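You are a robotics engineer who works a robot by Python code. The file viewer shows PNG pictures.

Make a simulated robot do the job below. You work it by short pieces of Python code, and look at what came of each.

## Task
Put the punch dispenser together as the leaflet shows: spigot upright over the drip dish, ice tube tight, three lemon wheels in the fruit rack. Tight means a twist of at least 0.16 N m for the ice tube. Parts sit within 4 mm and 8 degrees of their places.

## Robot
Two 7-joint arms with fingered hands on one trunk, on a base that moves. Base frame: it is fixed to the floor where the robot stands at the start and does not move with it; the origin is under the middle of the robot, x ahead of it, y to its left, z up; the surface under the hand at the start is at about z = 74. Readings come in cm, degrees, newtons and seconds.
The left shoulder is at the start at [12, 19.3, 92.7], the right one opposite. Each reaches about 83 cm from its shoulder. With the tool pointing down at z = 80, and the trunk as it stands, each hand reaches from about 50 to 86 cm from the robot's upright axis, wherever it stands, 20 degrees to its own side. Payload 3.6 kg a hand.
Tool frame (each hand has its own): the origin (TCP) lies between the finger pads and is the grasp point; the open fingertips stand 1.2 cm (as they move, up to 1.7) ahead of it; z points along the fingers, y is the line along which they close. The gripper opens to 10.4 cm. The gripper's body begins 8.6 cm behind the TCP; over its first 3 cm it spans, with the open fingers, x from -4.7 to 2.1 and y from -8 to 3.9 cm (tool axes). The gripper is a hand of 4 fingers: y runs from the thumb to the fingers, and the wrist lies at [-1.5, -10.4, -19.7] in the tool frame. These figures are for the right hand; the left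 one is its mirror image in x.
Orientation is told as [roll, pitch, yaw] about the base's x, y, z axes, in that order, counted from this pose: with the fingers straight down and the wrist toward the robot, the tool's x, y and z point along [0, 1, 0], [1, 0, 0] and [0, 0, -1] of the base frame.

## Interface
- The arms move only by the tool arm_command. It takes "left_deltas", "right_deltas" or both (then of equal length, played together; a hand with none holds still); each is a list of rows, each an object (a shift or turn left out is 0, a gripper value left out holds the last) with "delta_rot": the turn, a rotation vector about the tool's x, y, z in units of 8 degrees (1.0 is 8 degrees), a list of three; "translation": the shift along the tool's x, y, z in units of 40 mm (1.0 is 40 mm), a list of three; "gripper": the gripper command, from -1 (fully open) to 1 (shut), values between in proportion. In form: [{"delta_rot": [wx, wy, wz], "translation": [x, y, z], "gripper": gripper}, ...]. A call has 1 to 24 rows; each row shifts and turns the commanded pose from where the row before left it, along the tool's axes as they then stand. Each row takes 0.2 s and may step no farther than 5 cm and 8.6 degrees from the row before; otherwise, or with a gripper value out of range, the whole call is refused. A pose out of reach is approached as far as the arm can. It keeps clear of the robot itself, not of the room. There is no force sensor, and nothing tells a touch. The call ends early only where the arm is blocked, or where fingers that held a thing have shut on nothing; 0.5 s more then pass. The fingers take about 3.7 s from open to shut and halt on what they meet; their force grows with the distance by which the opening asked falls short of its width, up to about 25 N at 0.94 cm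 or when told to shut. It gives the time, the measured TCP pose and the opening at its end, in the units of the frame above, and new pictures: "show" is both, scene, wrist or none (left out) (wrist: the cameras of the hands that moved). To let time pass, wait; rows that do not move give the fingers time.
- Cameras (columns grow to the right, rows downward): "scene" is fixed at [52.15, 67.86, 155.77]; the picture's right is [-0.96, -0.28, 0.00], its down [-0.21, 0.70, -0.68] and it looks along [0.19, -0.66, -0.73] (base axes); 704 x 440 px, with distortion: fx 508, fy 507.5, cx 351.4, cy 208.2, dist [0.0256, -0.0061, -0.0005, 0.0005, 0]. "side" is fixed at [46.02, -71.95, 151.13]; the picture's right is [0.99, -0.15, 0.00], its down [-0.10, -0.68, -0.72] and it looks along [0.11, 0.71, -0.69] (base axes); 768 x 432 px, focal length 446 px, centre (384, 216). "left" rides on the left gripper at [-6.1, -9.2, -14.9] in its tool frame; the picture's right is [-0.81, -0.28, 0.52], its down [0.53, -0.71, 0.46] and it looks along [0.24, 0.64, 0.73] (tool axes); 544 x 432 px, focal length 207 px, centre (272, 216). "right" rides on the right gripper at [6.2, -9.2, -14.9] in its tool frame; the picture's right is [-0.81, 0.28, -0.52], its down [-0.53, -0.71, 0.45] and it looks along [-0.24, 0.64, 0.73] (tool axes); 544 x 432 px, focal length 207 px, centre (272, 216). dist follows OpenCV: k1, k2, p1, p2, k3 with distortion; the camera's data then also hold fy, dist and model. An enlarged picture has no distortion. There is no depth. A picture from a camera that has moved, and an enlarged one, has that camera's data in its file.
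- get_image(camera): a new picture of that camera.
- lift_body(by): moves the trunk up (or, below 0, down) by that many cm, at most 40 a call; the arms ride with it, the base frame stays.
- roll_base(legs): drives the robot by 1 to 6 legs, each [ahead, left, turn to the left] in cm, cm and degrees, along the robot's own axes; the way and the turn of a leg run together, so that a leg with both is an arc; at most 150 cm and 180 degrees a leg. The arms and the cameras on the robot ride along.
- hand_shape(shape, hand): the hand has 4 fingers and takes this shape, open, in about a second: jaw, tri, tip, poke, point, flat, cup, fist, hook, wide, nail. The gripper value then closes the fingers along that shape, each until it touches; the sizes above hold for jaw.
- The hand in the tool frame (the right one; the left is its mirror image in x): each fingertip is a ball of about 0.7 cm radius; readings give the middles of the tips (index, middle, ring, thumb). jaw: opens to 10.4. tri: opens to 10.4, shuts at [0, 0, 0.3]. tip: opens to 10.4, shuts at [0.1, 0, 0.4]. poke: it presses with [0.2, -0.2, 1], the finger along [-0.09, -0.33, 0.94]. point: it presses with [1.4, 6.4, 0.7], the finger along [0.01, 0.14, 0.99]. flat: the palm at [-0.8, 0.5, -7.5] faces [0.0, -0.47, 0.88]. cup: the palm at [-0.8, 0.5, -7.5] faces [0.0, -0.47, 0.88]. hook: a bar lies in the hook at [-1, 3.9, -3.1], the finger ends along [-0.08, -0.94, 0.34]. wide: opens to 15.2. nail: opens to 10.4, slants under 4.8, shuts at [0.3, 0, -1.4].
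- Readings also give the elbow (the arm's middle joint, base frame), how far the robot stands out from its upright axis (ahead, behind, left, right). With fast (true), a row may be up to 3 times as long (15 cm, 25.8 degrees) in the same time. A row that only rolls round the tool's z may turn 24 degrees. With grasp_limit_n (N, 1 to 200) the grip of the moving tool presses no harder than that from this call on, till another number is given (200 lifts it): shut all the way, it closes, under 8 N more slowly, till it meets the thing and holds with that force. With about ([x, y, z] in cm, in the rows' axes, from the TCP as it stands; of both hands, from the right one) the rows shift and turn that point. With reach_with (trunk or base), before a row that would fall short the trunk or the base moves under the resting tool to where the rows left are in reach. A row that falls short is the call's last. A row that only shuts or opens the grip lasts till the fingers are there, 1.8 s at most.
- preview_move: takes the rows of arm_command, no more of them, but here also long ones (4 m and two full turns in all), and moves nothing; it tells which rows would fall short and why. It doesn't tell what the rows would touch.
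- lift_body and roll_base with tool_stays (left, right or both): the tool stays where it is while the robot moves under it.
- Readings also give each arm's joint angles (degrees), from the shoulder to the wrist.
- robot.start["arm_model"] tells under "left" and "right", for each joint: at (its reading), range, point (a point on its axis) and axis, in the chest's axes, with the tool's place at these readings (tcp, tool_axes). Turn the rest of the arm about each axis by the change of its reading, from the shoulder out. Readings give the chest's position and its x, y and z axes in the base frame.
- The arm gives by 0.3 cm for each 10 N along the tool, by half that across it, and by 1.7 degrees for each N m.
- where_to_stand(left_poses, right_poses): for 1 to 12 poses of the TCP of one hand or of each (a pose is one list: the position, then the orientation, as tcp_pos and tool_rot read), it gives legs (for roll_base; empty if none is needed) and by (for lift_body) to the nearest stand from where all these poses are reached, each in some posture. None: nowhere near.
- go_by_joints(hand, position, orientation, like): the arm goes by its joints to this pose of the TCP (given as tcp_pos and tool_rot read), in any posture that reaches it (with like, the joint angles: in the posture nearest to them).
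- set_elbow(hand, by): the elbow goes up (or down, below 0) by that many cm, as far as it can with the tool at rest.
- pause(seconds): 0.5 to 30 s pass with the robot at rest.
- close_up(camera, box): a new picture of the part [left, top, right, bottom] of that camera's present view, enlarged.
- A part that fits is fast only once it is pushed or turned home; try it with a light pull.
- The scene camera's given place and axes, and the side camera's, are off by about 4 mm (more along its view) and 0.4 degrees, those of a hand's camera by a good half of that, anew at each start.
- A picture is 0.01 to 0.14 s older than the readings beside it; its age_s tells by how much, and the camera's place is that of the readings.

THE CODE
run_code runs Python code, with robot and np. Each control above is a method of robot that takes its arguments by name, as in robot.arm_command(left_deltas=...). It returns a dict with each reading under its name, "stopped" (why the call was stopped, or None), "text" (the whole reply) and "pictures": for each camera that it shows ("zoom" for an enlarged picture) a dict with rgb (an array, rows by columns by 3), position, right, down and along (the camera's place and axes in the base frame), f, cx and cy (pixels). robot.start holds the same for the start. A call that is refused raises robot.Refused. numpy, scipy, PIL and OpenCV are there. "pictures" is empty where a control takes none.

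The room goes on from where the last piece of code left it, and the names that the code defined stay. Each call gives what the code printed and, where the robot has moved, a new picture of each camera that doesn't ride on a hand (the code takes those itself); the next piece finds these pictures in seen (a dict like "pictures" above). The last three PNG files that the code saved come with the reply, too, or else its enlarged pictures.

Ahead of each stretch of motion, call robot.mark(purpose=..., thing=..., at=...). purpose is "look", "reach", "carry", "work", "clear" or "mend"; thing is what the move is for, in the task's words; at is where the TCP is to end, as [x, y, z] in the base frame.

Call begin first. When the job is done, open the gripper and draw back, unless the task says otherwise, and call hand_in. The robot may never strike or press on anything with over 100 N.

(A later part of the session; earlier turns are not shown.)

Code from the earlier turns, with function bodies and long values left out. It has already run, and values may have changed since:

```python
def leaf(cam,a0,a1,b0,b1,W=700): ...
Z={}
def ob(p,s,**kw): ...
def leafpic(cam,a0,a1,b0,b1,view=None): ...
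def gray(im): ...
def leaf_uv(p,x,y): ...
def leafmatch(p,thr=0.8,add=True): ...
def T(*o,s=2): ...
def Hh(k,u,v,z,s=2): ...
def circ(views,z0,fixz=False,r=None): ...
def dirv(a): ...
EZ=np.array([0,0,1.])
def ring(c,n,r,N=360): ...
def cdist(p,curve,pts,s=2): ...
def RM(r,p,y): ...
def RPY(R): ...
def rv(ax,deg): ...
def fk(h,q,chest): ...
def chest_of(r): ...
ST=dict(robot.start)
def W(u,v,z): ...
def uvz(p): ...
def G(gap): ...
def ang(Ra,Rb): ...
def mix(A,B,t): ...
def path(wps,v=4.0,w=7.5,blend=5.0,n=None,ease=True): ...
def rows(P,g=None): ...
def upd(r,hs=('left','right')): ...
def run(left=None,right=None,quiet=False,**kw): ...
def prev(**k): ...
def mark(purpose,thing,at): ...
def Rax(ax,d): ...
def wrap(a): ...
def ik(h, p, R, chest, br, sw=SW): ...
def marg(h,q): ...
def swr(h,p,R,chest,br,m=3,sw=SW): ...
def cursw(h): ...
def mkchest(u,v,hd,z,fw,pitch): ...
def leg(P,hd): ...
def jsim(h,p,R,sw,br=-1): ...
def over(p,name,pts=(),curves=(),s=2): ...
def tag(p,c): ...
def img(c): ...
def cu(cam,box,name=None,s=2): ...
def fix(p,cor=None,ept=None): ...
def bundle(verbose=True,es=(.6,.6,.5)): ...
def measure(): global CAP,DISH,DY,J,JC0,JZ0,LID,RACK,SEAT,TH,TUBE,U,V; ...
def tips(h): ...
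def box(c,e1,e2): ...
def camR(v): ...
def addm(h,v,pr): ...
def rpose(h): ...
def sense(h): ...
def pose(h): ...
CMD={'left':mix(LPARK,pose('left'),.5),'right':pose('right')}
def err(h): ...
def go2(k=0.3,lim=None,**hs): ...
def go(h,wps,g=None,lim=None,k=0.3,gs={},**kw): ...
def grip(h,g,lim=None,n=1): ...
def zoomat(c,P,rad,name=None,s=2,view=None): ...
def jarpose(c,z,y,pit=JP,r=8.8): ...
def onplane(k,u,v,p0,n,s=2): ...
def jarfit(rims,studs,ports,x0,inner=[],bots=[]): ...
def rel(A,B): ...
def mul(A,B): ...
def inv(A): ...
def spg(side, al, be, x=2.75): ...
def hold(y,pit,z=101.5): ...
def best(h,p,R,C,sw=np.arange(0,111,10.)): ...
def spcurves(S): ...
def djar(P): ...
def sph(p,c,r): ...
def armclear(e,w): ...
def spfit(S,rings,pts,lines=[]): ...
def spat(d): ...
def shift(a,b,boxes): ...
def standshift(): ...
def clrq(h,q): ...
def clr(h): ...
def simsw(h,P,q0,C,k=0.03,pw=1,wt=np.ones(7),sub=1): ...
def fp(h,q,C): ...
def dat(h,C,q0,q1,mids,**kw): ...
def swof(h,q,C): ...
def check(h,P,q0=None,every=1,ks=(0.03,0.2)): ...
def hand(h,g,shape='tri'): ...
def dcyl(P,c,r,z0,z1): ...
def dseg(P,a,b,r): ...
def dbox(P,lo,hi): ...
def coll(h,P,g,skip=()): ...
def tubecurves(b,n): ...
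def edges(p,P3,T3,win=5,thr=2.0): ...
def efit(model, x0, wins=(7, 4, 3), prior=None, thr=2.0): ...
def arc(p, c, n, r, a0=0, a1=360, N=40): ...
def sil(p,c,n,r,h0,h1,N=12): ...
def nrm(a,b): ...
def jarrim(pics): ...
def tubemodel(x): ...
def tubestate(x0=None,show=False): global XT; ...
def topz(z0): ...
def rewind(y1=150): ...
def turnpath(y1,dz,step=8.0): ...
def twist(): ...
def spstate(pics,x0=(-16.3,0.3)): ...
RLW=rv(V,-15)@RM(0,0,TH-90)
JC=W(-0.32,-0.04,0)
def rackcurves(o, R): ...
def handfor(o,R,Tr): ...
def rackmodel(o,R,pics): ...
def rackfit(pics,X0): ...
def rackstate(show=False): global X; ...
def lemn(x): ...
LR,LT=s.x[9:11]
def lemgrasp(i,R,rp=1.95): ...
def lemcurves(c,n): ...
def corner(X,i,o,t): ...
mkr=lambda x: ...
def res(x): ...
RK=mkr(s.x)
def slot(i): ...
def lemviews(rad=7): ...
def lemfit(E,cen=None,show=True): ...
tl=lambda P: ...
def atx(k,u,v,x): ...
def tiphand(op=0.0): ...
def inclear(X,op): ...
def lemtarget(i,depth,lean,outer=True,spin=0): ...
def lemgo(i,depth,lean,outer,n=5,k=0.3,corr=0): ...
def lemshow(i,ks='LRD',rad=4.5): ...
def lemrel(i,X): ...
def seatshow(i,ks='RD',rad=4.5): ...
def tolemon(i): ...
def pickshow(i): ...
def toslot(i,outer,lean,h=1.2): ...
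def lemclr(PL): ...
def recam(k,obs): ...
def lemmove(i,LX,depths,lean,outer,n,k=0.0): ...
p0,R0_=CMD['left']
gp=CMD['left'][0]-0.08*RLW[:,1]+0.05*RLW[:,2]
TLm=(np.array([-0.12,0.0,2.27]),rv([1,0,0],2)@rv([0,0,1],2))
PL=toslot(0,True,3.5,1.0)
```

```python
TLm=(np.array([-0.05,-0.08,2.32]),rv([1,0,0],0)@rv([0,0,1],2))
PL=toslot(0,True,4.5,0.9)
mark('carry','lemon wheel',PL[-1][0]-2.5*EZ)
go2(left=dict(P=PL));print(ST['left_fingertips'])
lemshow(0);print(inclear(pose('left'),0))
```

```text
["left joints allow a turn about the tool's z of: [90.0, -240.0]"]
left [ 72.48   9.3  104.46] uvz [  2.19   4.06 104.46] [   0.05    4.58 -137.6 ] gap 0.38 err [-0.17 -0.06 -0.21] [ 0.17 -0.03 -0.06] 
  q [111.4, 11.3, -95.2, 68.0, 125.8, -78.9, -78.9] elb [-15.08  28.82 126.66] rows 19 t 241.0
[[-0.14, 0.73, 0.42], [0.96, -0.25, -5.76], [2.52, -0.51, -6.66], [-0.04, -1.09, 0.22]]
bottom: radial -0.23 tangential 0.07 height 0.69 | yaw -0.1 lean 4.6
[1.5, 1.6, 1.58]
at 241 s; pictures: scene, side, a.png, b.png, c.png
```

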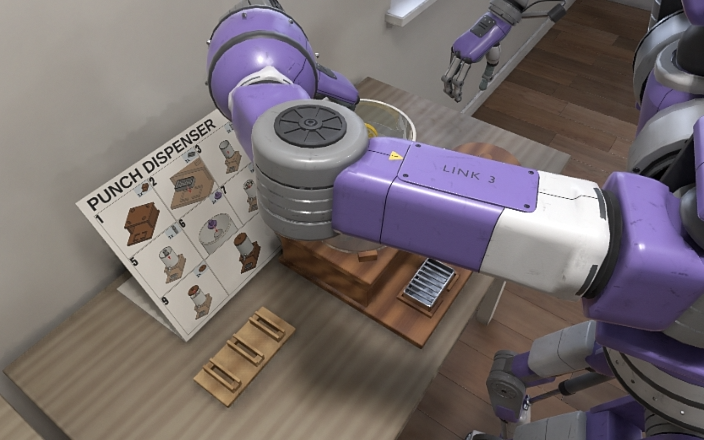

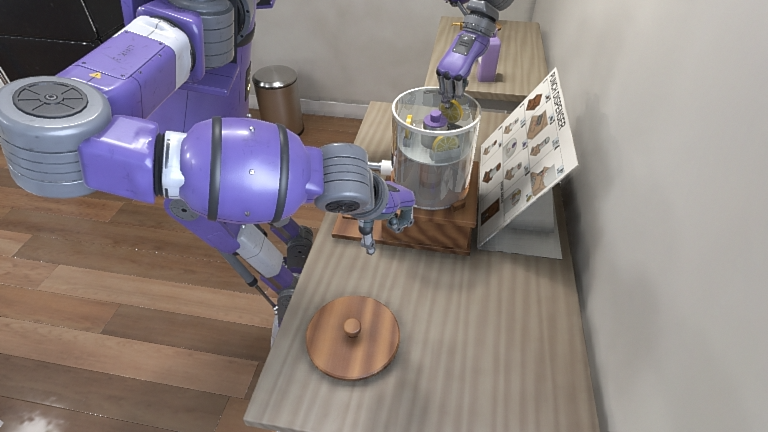

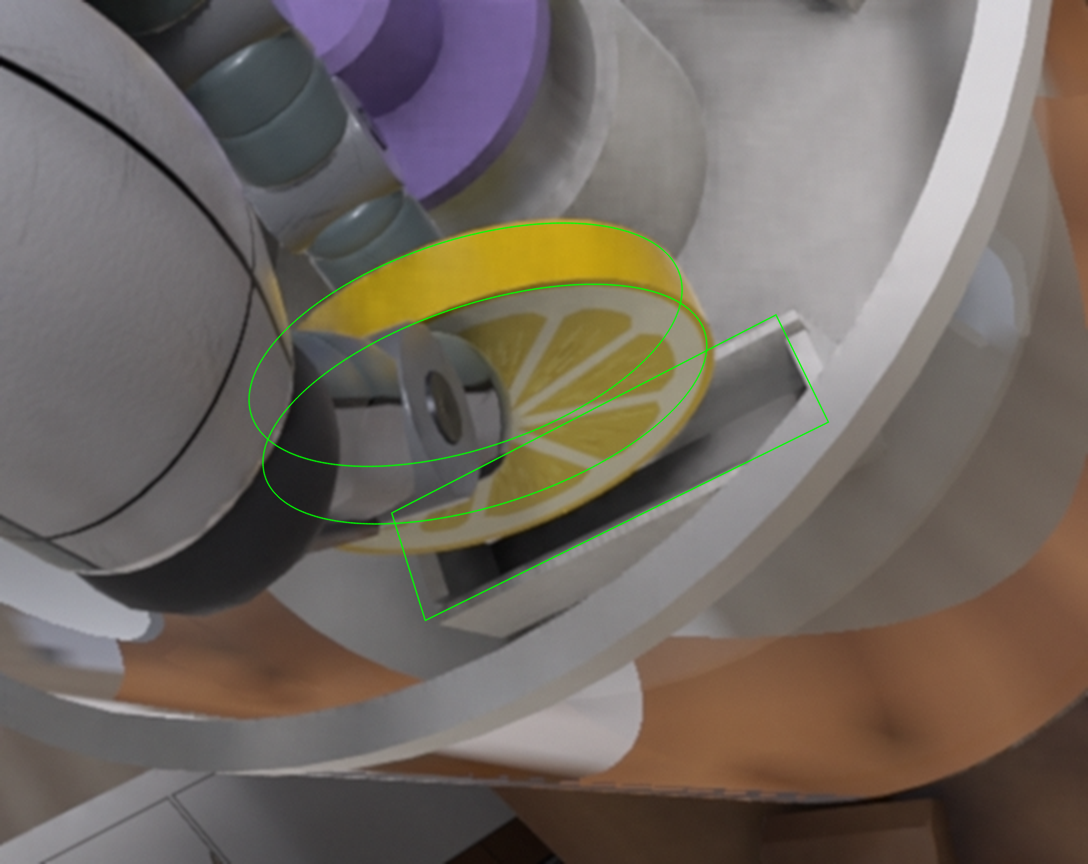

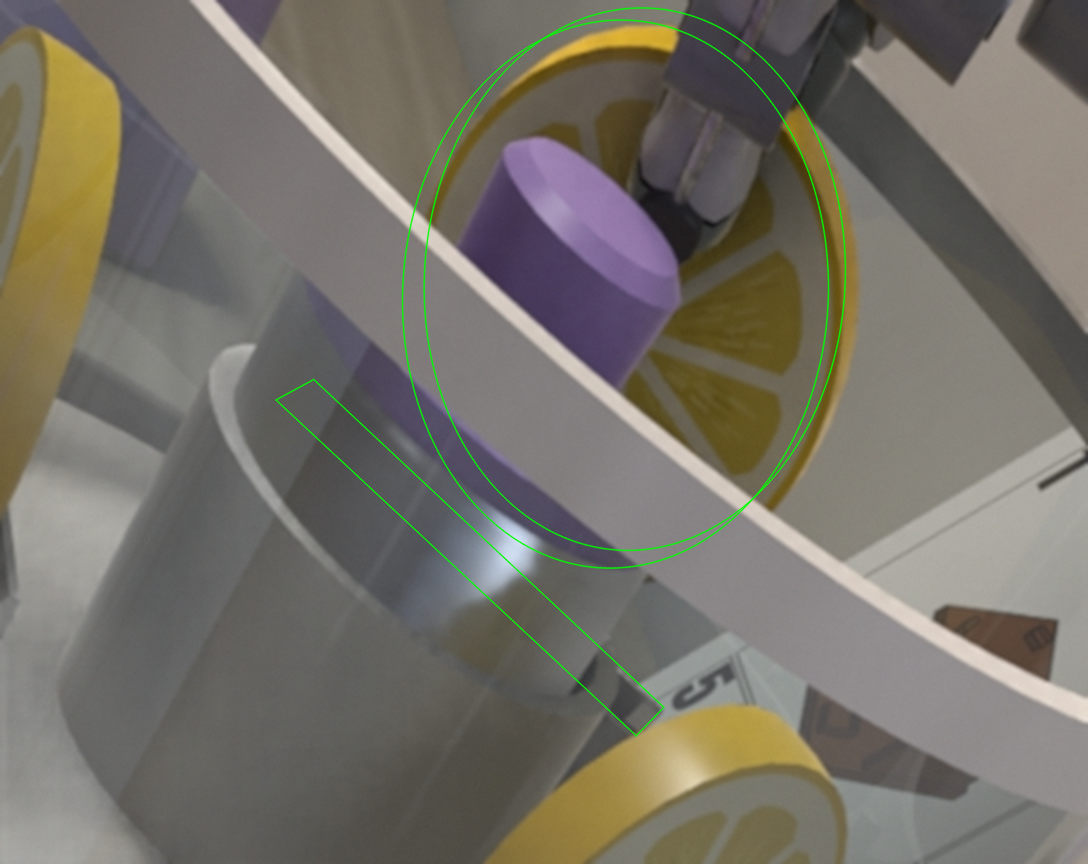

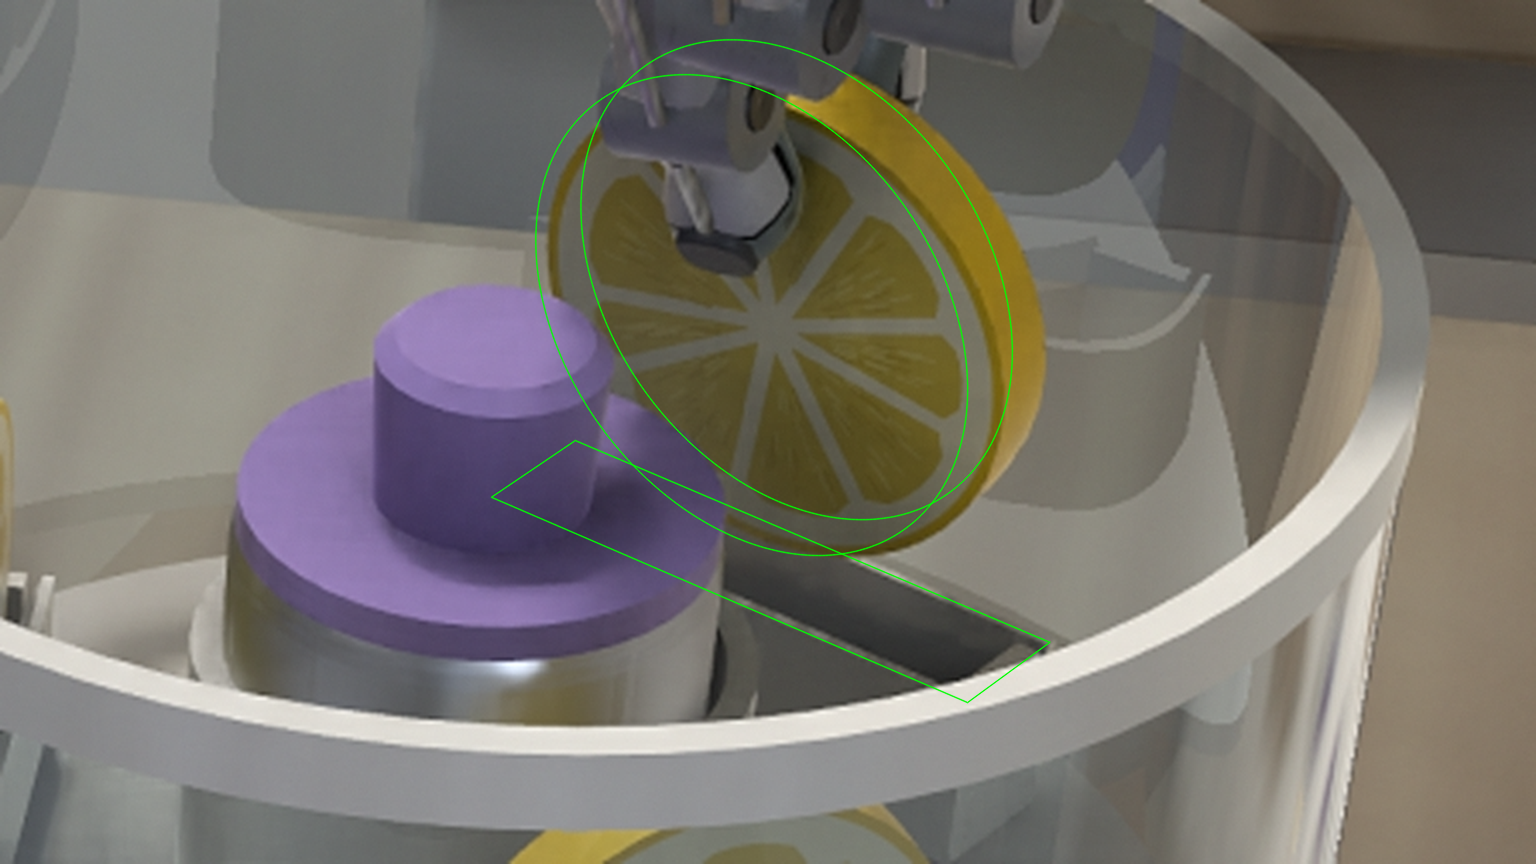

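```python
recam('L',[(corner(RK,0,0,1),(796,311)),(corner(RK,0,1,-1),(441,622))])
E=[('Lc',-1,[(420,320),(500,292),(580,281),(660,288),(700,314),(714,355),(690,420),(620,487),(520,533),(420,552),(345,549)]),('Lc',1,[(335,292),(400,254),(480,228),(560,219),(630,227),(680,258)]),
('D',1,[(549,240),(562,170),(598,126),(800,110),(880,168),(950,255),(995,350),(1002,430),(980,500),(925,545),(850,557),(780,545)]),('D',-1,[(855,77),(930,132),(1000,220),(1040,310),(1044,385),(1025,450)]),
('R',1,[(432,218),(465,140),(520,80),(590,52),(665,50),(785,130),(825,210),(842,300),(828,400),(790,480)]),('R',-1,[(560,48),(630,25),(675,27),(805,110),(845,195),(858,290),(845,380)])]
LX=lemfit(E,[('D',1,(770,325))]);lemrel(0,LX)
sh=np.array(Z['Lc']['position'])-Z['L']['position'];TLt=rel((pose('left')[0]+sh,pose('left')[1]),LX);TLm=rel(pose('left'),LX);print(TLt[0])
for depth in(1.6,1.3,1.0): print(depth,{l:inclear(mul(lemtarget(0,depth,l,True),inv(TLt)),.42) for l in(4,5,6,7)})
over(Z['D'],'a.png',[],lemcurves(LX[0],LX[1][:,1]));over(Z['Lc'],'b.png',[],lemcurves(LX[0],LX[1][:,1])+[rackcurves(*RK)[3],ring(JC+105*EZ,EZ,8.54),ring(JC+102.18*EZ,EZ,2.45)])
```

```text
camera shift [ 0.16 -0.21 -0.03] 0.4532750525983005
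in tool [ 0.15 -0.12  0.09  3.9  -1.73] res 2.6 centre [  2.5    4.3  102.15] normal az -135.9 el -8.5
bottom: radial 0.06 tangential -0.10 height 0.69 | yaw 3.6 lean 8.4
[-0.09 -0.29  2.32]
1.6 {4: [0.14, 0.33, 0.96], 5: [0.27, 0.23, 0.84], 6: [0.4, 0.14, 0.72], 7: [0.54, 0.05, 0.61]}
1.3 {4: [0.29, 0.43, 1.04], 5: [0.41, 0.34, 0.92], 6: [0.52, 0.25, 0.79], 7: [0.63, 0.17, 0.67]}
1.0 {4: [0.32, 0.55, 1.08], 5: [0.43, 0.47, 0.97], 6: [0.54, 0.38, 0.86], 7: [0.65, 0.3, 0.75]}
at 241 s; pictures: a.png, b.png
```

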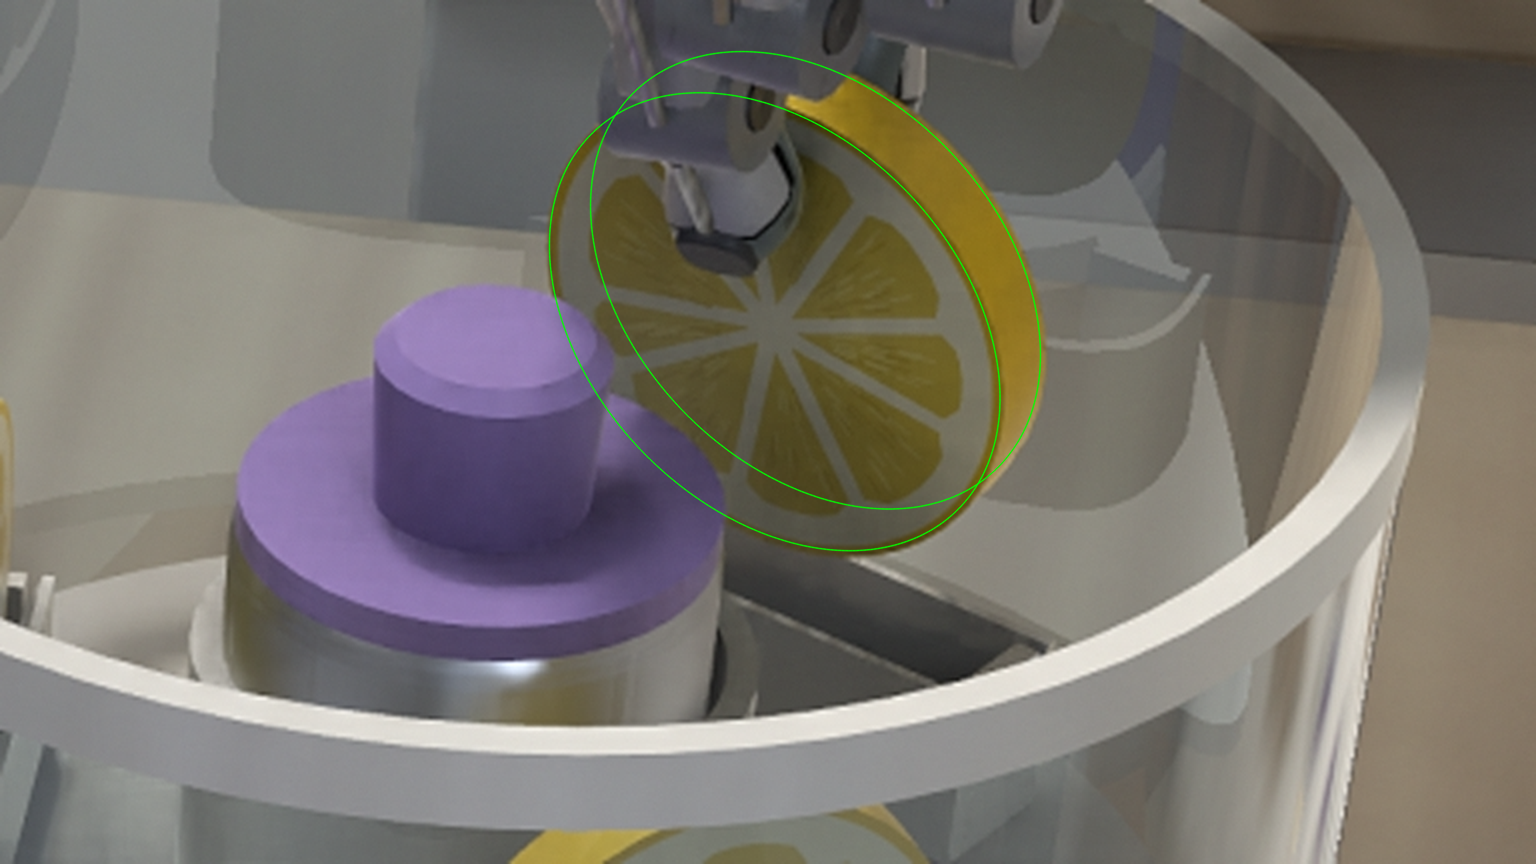

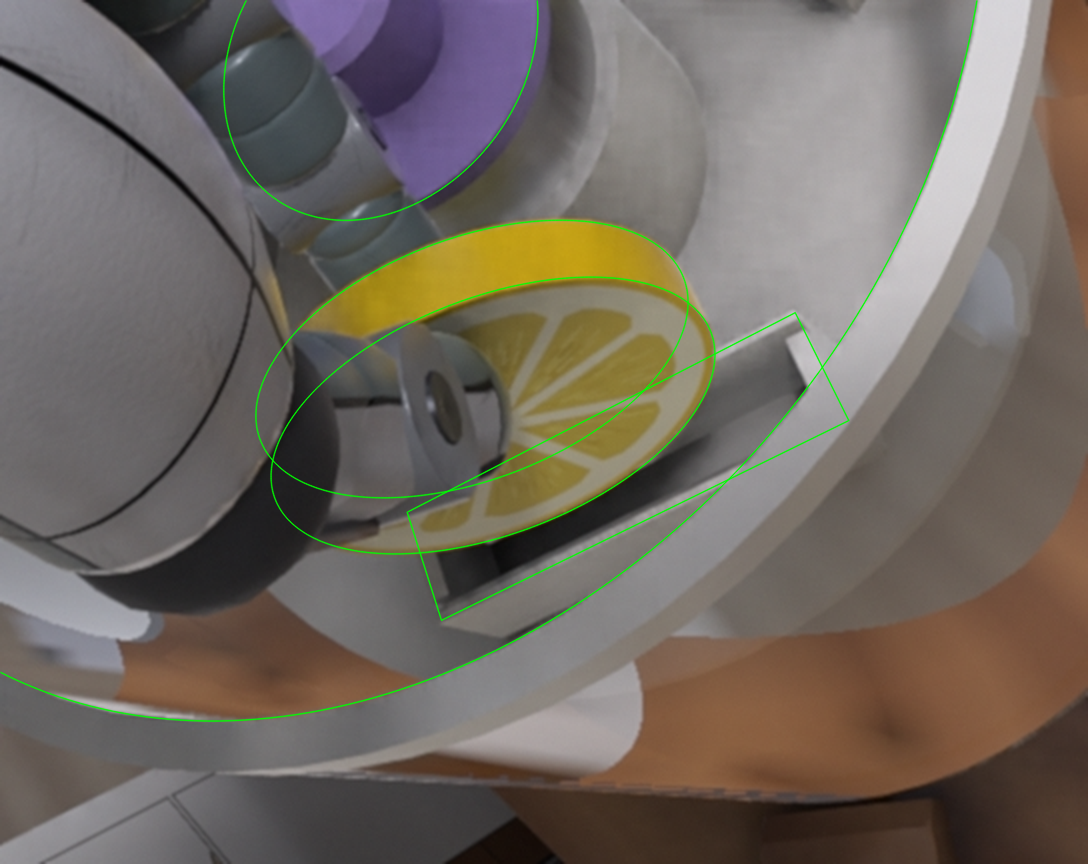

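```python
m,er,et=slot(0)
Lcam=rel((fix(Z['Lc'])['position'],np.eye(3)),LX);LcamR=pose('left')[1]
lemmove(0,(LX[0]+0.06*er+0.1*EZ,LX[1]),[-0.15],5.5,True,5)
lemshow(0,'LD');print(ST['left_fingertips'])
```

```text
["left joints allow a turn about the tool's z of: [80.0, -70.0]"]
left [ 72.54   9.45 103.91] uvz [  2.2    4.22 103.91] [  -0.46    1.7  -140.98] gap 0.38 err [-0.08 -0.09 -0.09] [0.49 0.06 0.25] 
  q [109.3, 10.0, -93.9, 63.3, 127.3, -82.8, -84.6] elb [-14.5   28.18 125.69] rows 5 t 242.2
bottom: radial -0.06 tangential -0.05 height 0.10 | yaw 0.3 lean 5.6
[[-0.14, 0.73, 0.42], [0.96, -0.25, -5.76], [2.52, -0.51, -6.66], [-0.04, -1.09, 0.22]]
at 242 s; pictures: scene, side, a.png, b.png
```

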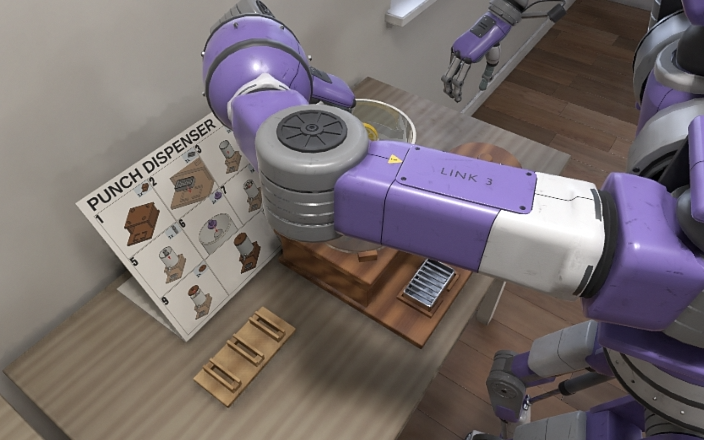

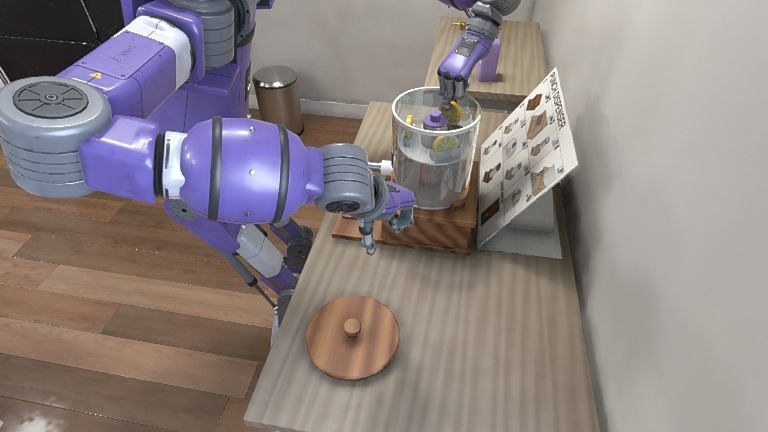

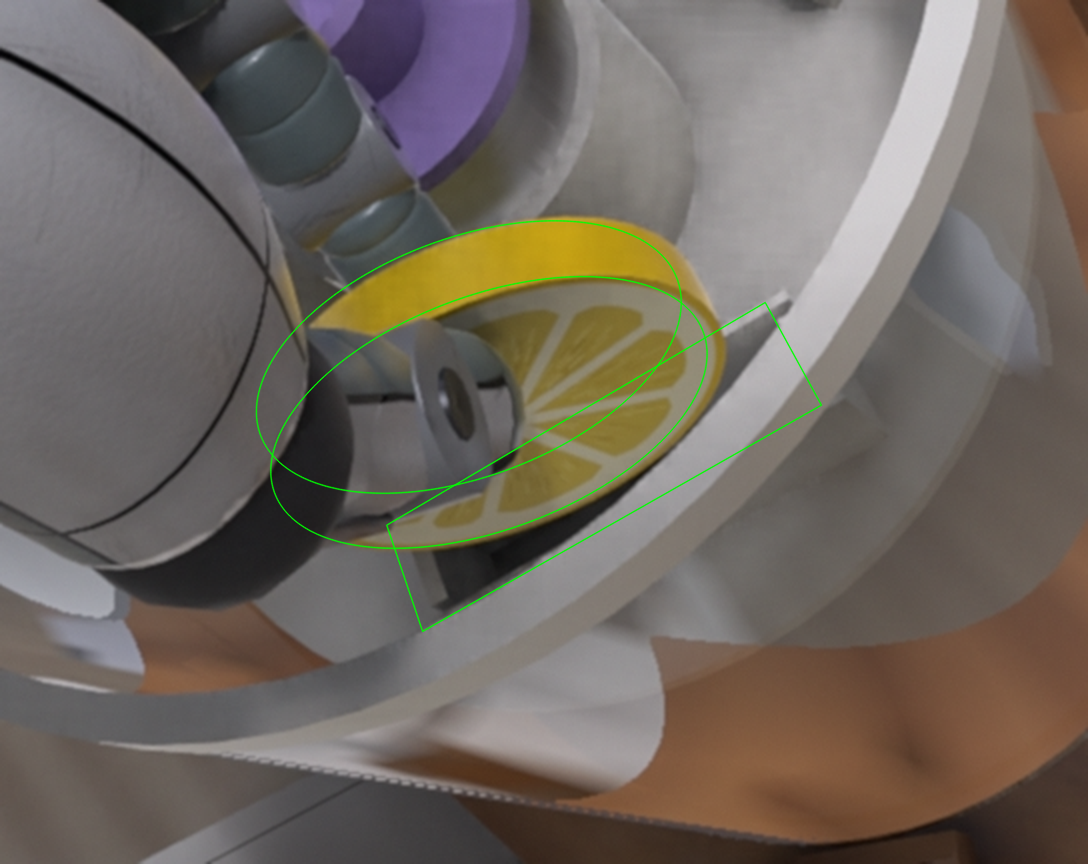

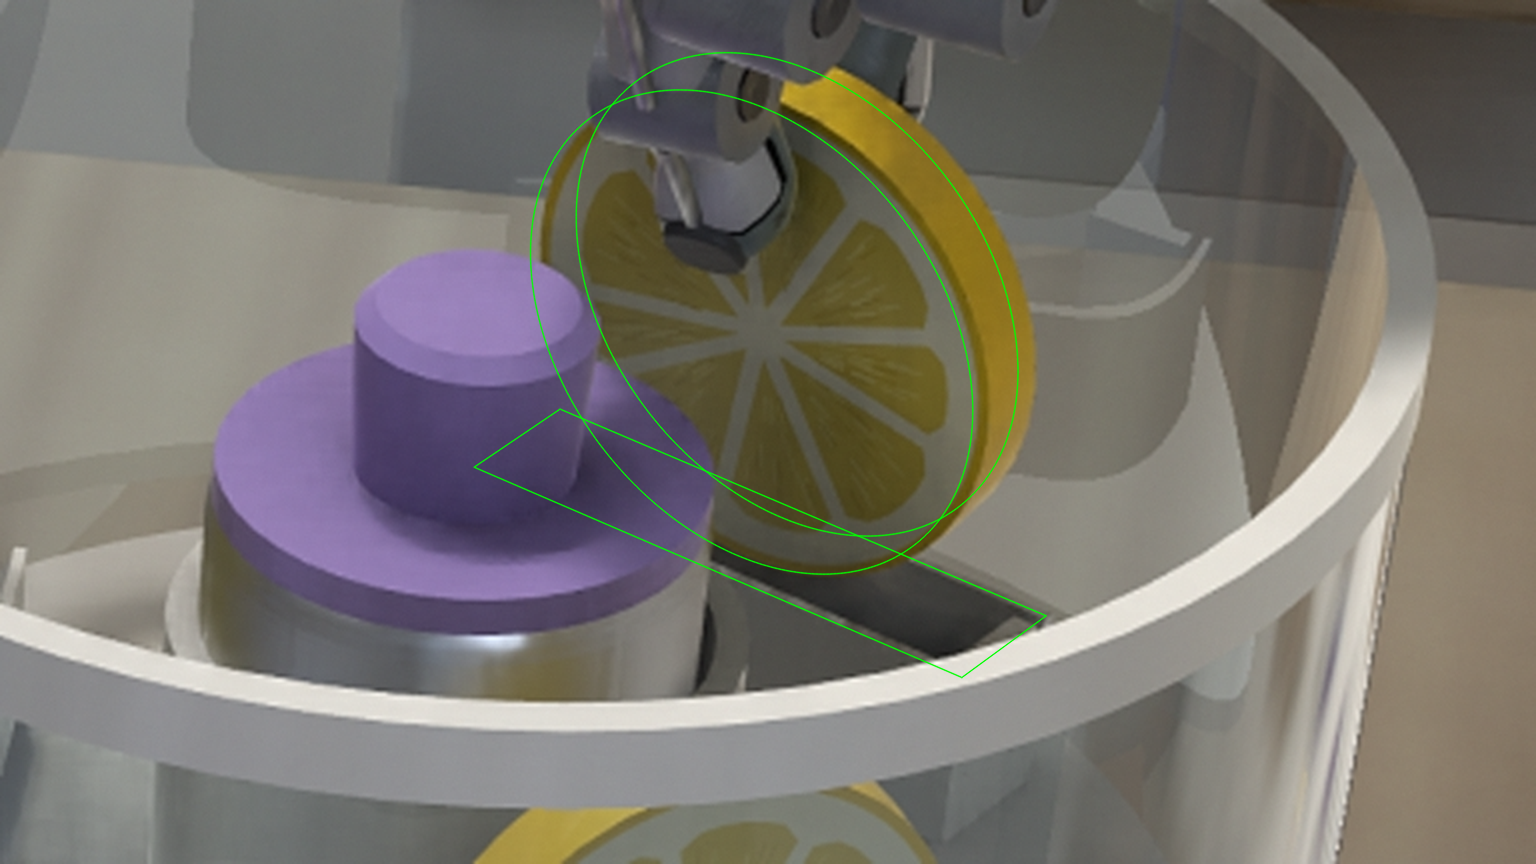

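```python
recam('L',[(corner(RK,0,0,1),(786,289))])
E=[('Lc',-1,[(432,317),(512,289),(592,278),(672,285),(712,311),(725,352),(702,417),(632,484),(532,530),(432,549),(357,546)]),('Lc',1,[(347,289),(412,251),(492,225),(572,216),(642,224),(692,255)]),
('D',1,[(540,240),(553,170),(590,120),(785,105),(866,163),(936,250),(980,345),(988,430),(968,505),(915,560),(845,577),(770,566)]),('D',-1,[(835,67),(915,122),(985,210),(1028,305),(1035,385),(1015,460)])]
LX=lemfit(E,[('D',1,(760,335))]);lemrel(0,LX);TLm=rel(pose('left'),LX)
m,er,et=slot(0);n_=LX[1][:,1];b=LX[0]-LR*EZ+LR*n_*n_[2]-m
if abs(b@er)<0.2 and abs(b@et)<0.3:
    lemmove(0,(LX[0]+0.05*er,LX[1]),[0.2,1.45],5.5,True,6)
    lemshow(0,'LD');print(inclear(pose('left'),.42),ST['left_fingertips'])
```

```text
camera shift [ 0.27 -0.14  0.03] 0.27664306780812353
in tool [ 0.24 -0.24  0.1   4.08 -2.46] res 3.3 centre [  2.58   4.41 101.56] normal az -138.5 el -5.8
bottom: radial 0.07 tangential -0.14 height 0.10 | yaw 1.0 lean 5.8
["left joints allow a turn about the tool's z of: [90.0, -70.0]"]
left [ 72.49   9.66 102.44] uvz [  2.08   4.4  102.44] [  -0.01    1.41 -142.03] gap 0.36 err [-0.01  0.01 -0.02] [ 0.42 -0.06  0.22] 
  q [107.6, 10.4, -93.9, 63.5, 126.3, -82.2, -86.4] elb [-14.55  28.55 124.27] rows 6 t 243.5
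bottom: radial 0.14 tangential 0.03 height -1.38 | yaw -0.0 lean 5.5
[0.34, 0.4, 1.02] [[-0.14, 0.73, 0.42], [0.96, -0.25, -5.76], [2.52, -0.51, -6.66], [-0.04, -1.11, 0.33]]
at 244 s; pictures: scene, side, a.png, b.png
```

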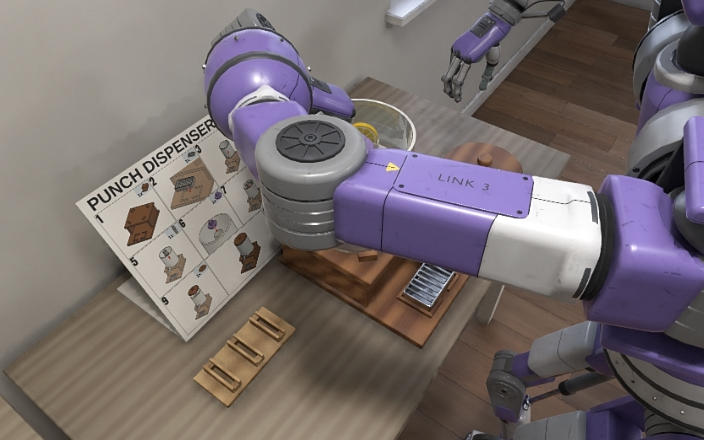

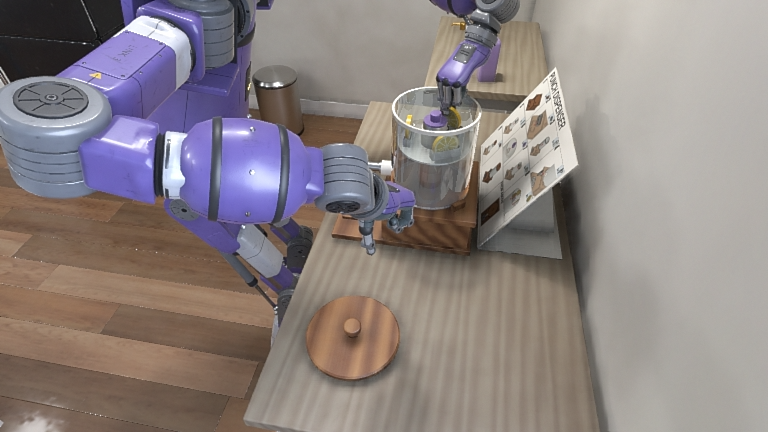

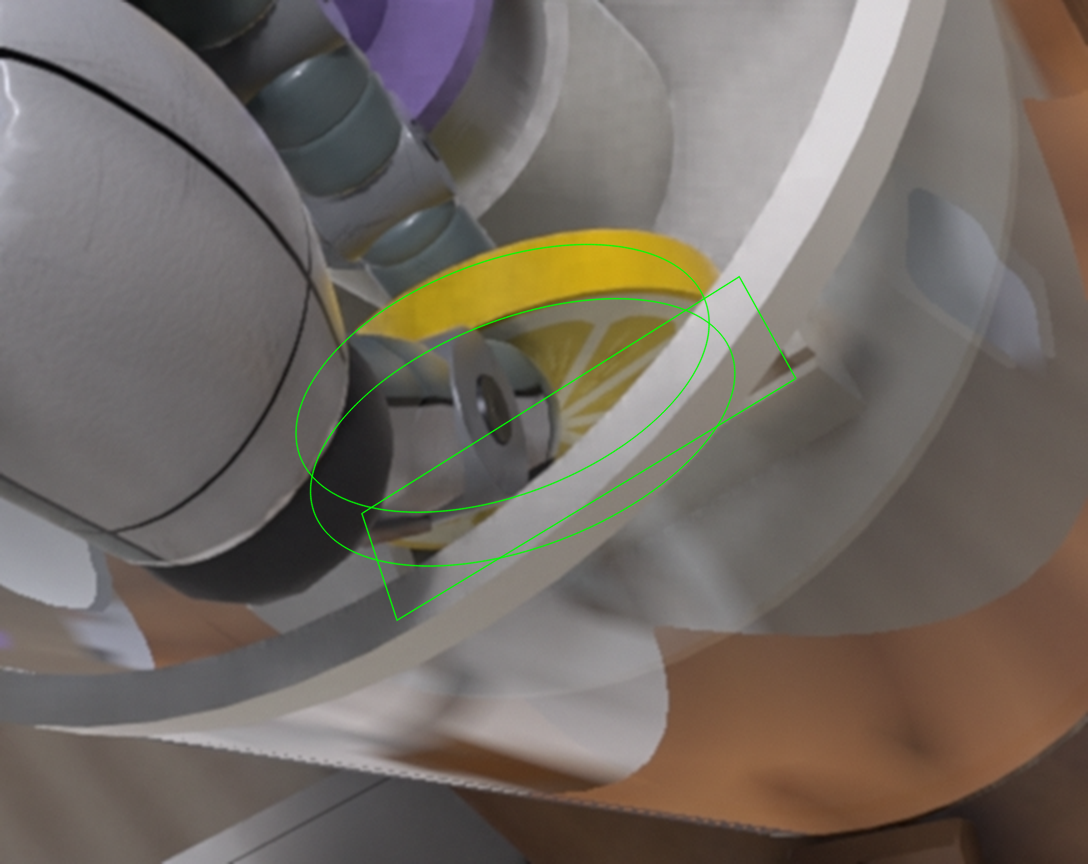

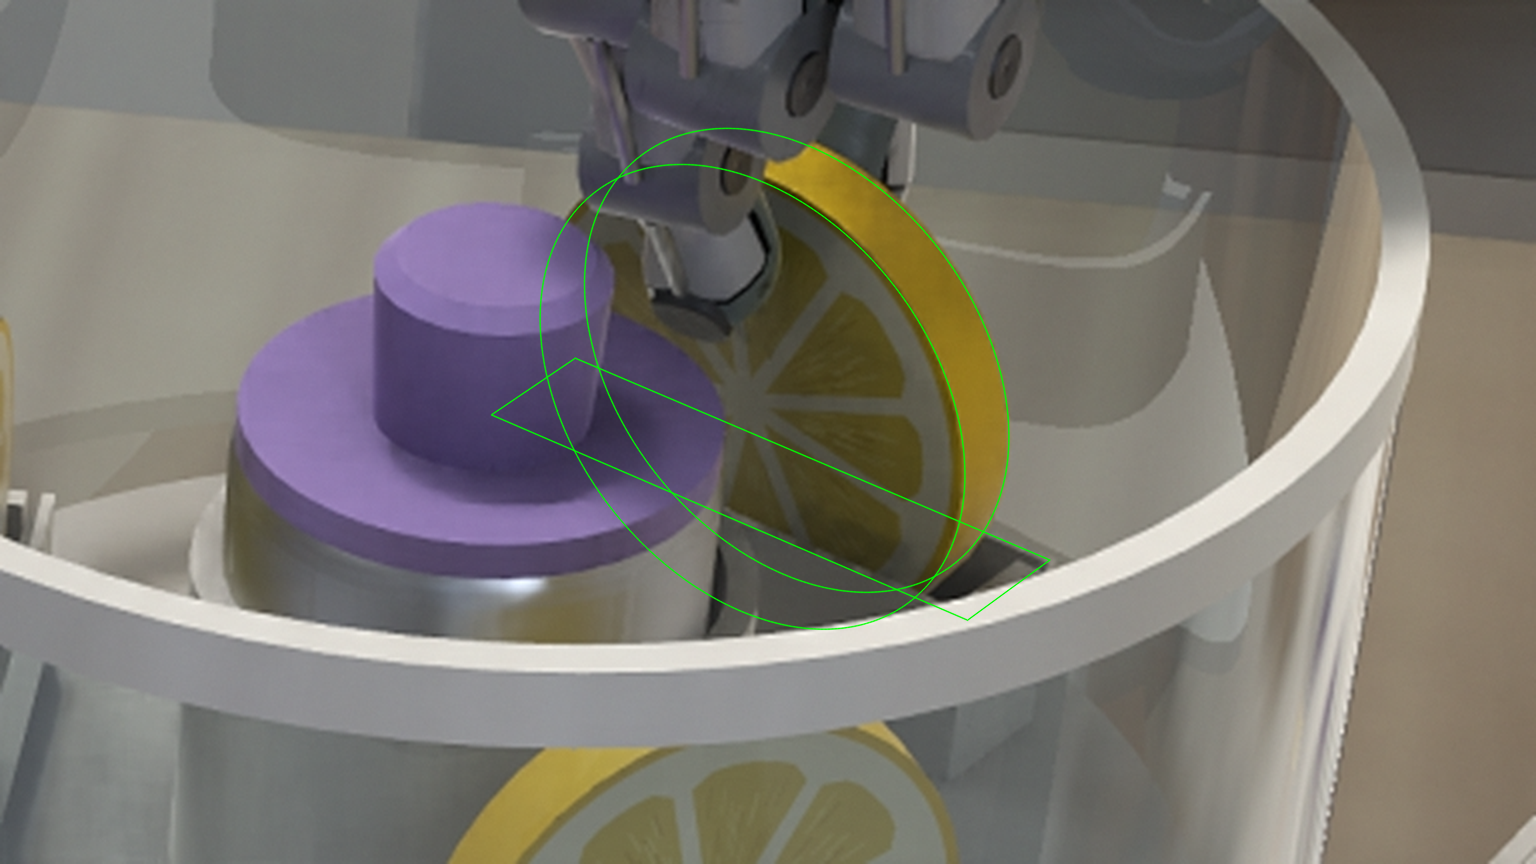

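```python
p0,R0_=CMD['left']
go2(left=dict(P=[(p0,R0_),(p0-0.1*EZ,R0_),(p0-0.1*EZ,R0_)],gs={1:G(1.3)}))
print(ST['left_fingertips']);seatshow(0,'D')
Z['r_lid']=zoomat('right',np.r_[LID[:2],76.5],10.5,'b.png');Z['si_lid']=zoomat('side',np.r_[LID[:2],76.5],9.5,'c.png')
```

```text
["left joints allow a turn about the tool's z of: [90.0, -70.0]"]
left [ 72.46   9.66 102.35] uvz [  2.06   4.39 102.35] [  -0.12    1.52 -142.02] gap 1.26 err [-0.04  0.01 -0.01] [ 0.57 -0.09  0.24] 
  q [107.6, 10.4, -93.9, 63.7, 126.2, -82.0, -86.3] elb [-14.55  28.55 124.27] rows 2 t 245.2
[[-0.08, 1.3, 0.3], [0.93, -0.22, -5.74], [2.46, -0.55, -6.5], [-0.08, -1.56, 0.32]]
at 245 s; pictures: scene, side, a.png, b.png, c.png
```

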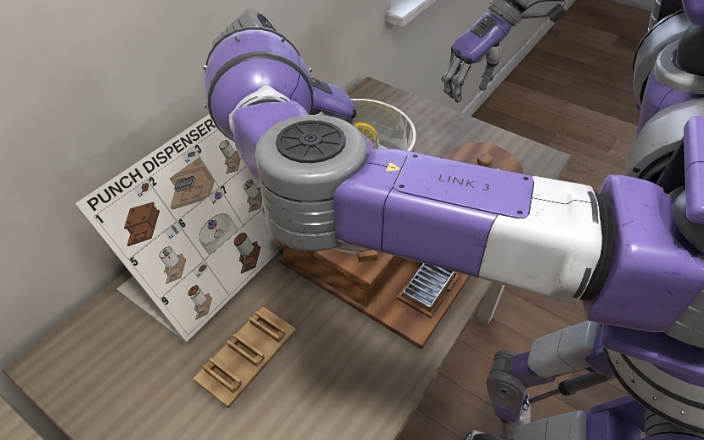

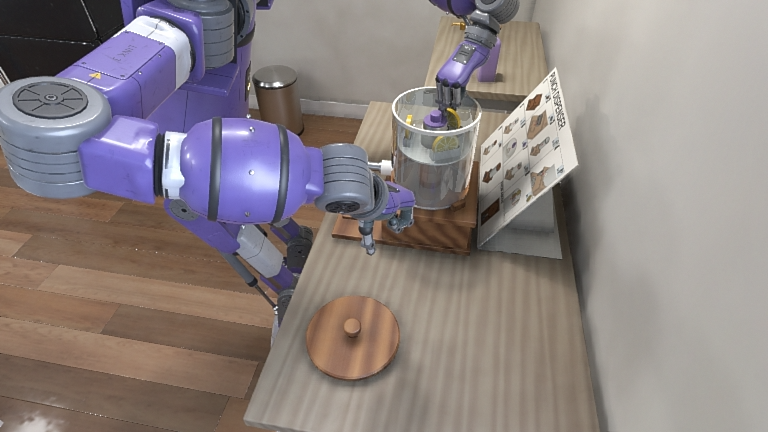

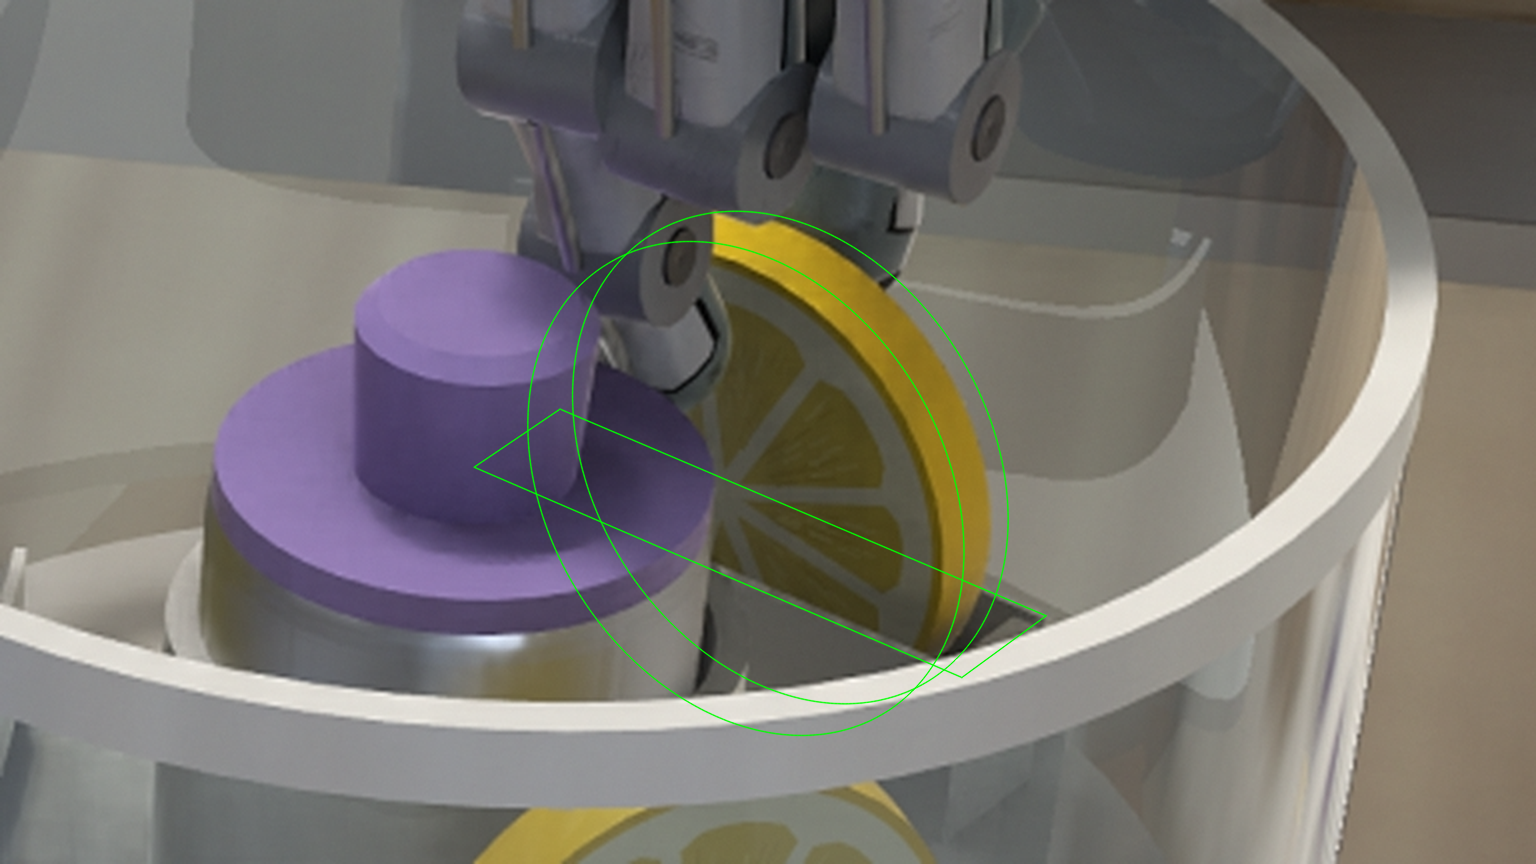

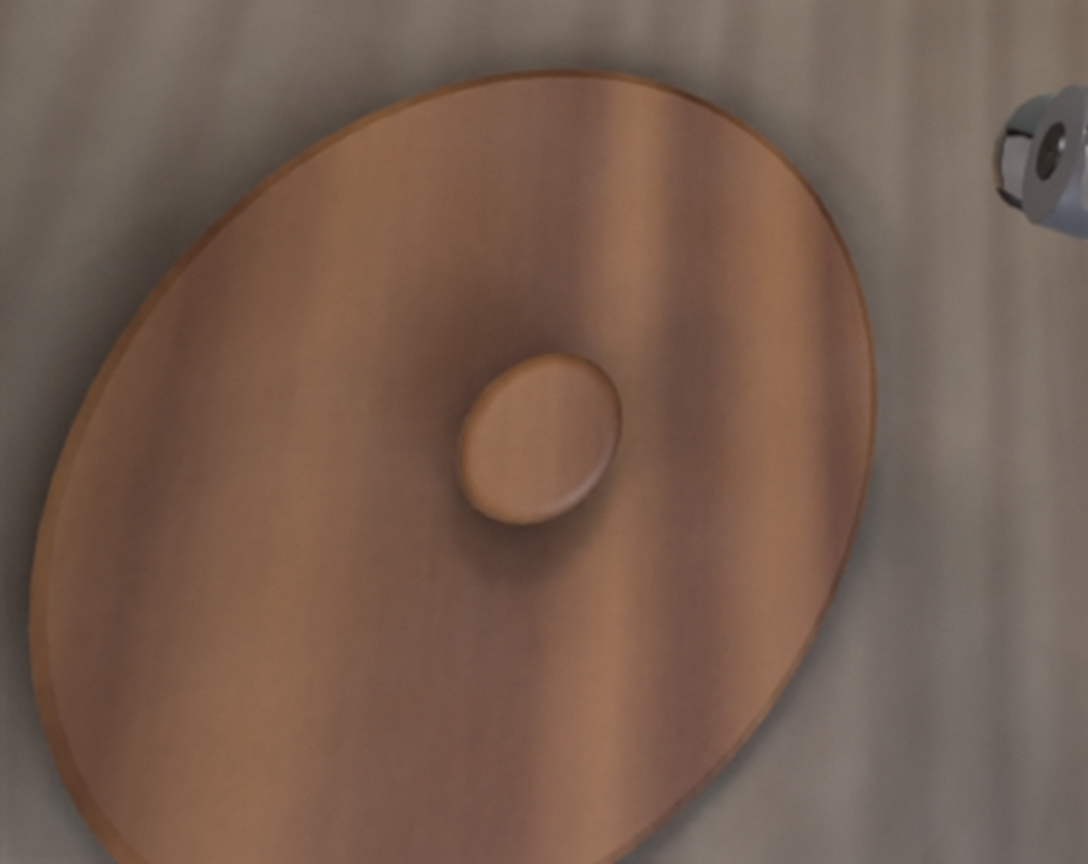

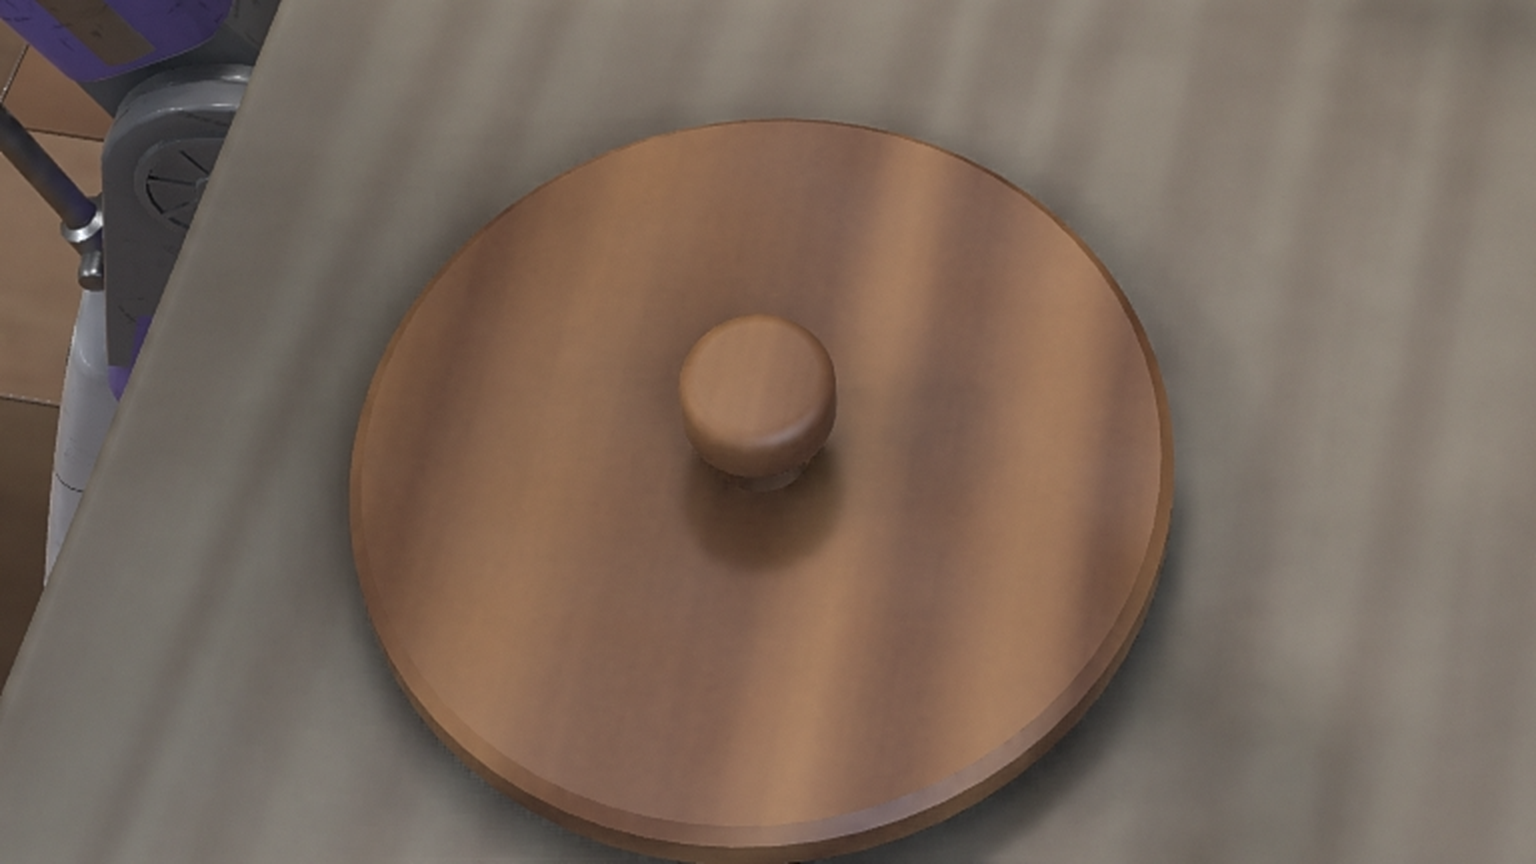

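```python
lt=circ([('r_lid',2,[(48,600),(75,450),(160,305),(290,175),(430,100),(570,77),(700,105),(810,200),(866,330),(868,470),(820,615),(720,760),(85,785)]),('si_lid',2,[(361,490),(395,355),(500,217),(650,142),(790,122),(950,157),(1080,250),(1150,380),(1150,540),(1060,690),(900,798),(740,827),(570,785),(420,660)])],75.8);print(lt)
kn=circ([('r_lid',2,[(459,455),(480,395),(555,353),(605,372),(622,420),(595,487),(522,525),(475,505)]),('si_lid',2,[(680,392),(836,390)])],78.3);print(kn)
LIDC=lt[0][:3].copy();RLID=RM(0,0,40)
gl=np.r_[LIDC[:2],LIDC[2]+2.6]-0.05*RLID[:,1]
PR=path([CMD['right'],(gl+8*EZ,RLID),(gl+1.2*EZ,RLID)],n=12)+[(gl+.35*EZ,RLID),(gl,RLID)]
p0,R0_=CMD['left'];LEND=(W(-12,36,94),RLW)
PL=path([CMD['left'],(p0+2*EZ,R0_)],n=3)[:-1]
PL+=path([PL[-1],(np.r_[p0[:2],109],R0_),(W(-2,20,108),mix((p0,R0_),LEND,.5)[1]),LEND],blend=[2.5,6])[1:]
print(len(PL),len(PR),gl,[inclear(X,.45) for X in PL[:9]]);check('left',PL,every=4)
```

```text
(array([ 47.19, -24.99,  75.97,   8.75]), 0.083)
(array([ 47.2 , -25.02,  77.51,   1.75]), 0.016)
16 15 [ 47.15 -25.02  78.57] [[0.31, 0.34, 0.98], [0.31, 0.62, 1.05], [0.48, 1.09, 1.26], [1.35, 2.54, 2.14], [2.86, 5.71, 4.8], [2.48, 7.62, 7.51], [3.41, 10.35, 10.57], [6.3, 13.38, 13.79], [9.04, 16.16, 16.6]]
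[  2.1   4.4 103. ] sw [92, 88] clr [14.3, 14.1] q [106.  11. -89.  64. 122. -85. -85.] m 30.0
[  0.8   9.3 108.7] sw [89, 78] clr [21.1, 20.3] q [105.  22. -76.  76. 117. -90. -75.] m 25.0
[ -4.   23.2 105.2] sw [87, 77] clr [27.5, 27.3] q [ 94.  52. -69.  98. 113. -81. -75.] m 34.0
[-10.5  33.5  96.2] sw [95, 89] clr [34.7, 34.6] q [ 73.  74. -65. 105. 114. -65. -91.] m 39.0
[-12.  36.  94.] sw [99, 93] clr [37.0, 36.9] q [ 66.  78. -63. 104. 117. -61. -97.] m 40.0
at 245 s; pictures: none, as the robot has not moved
```

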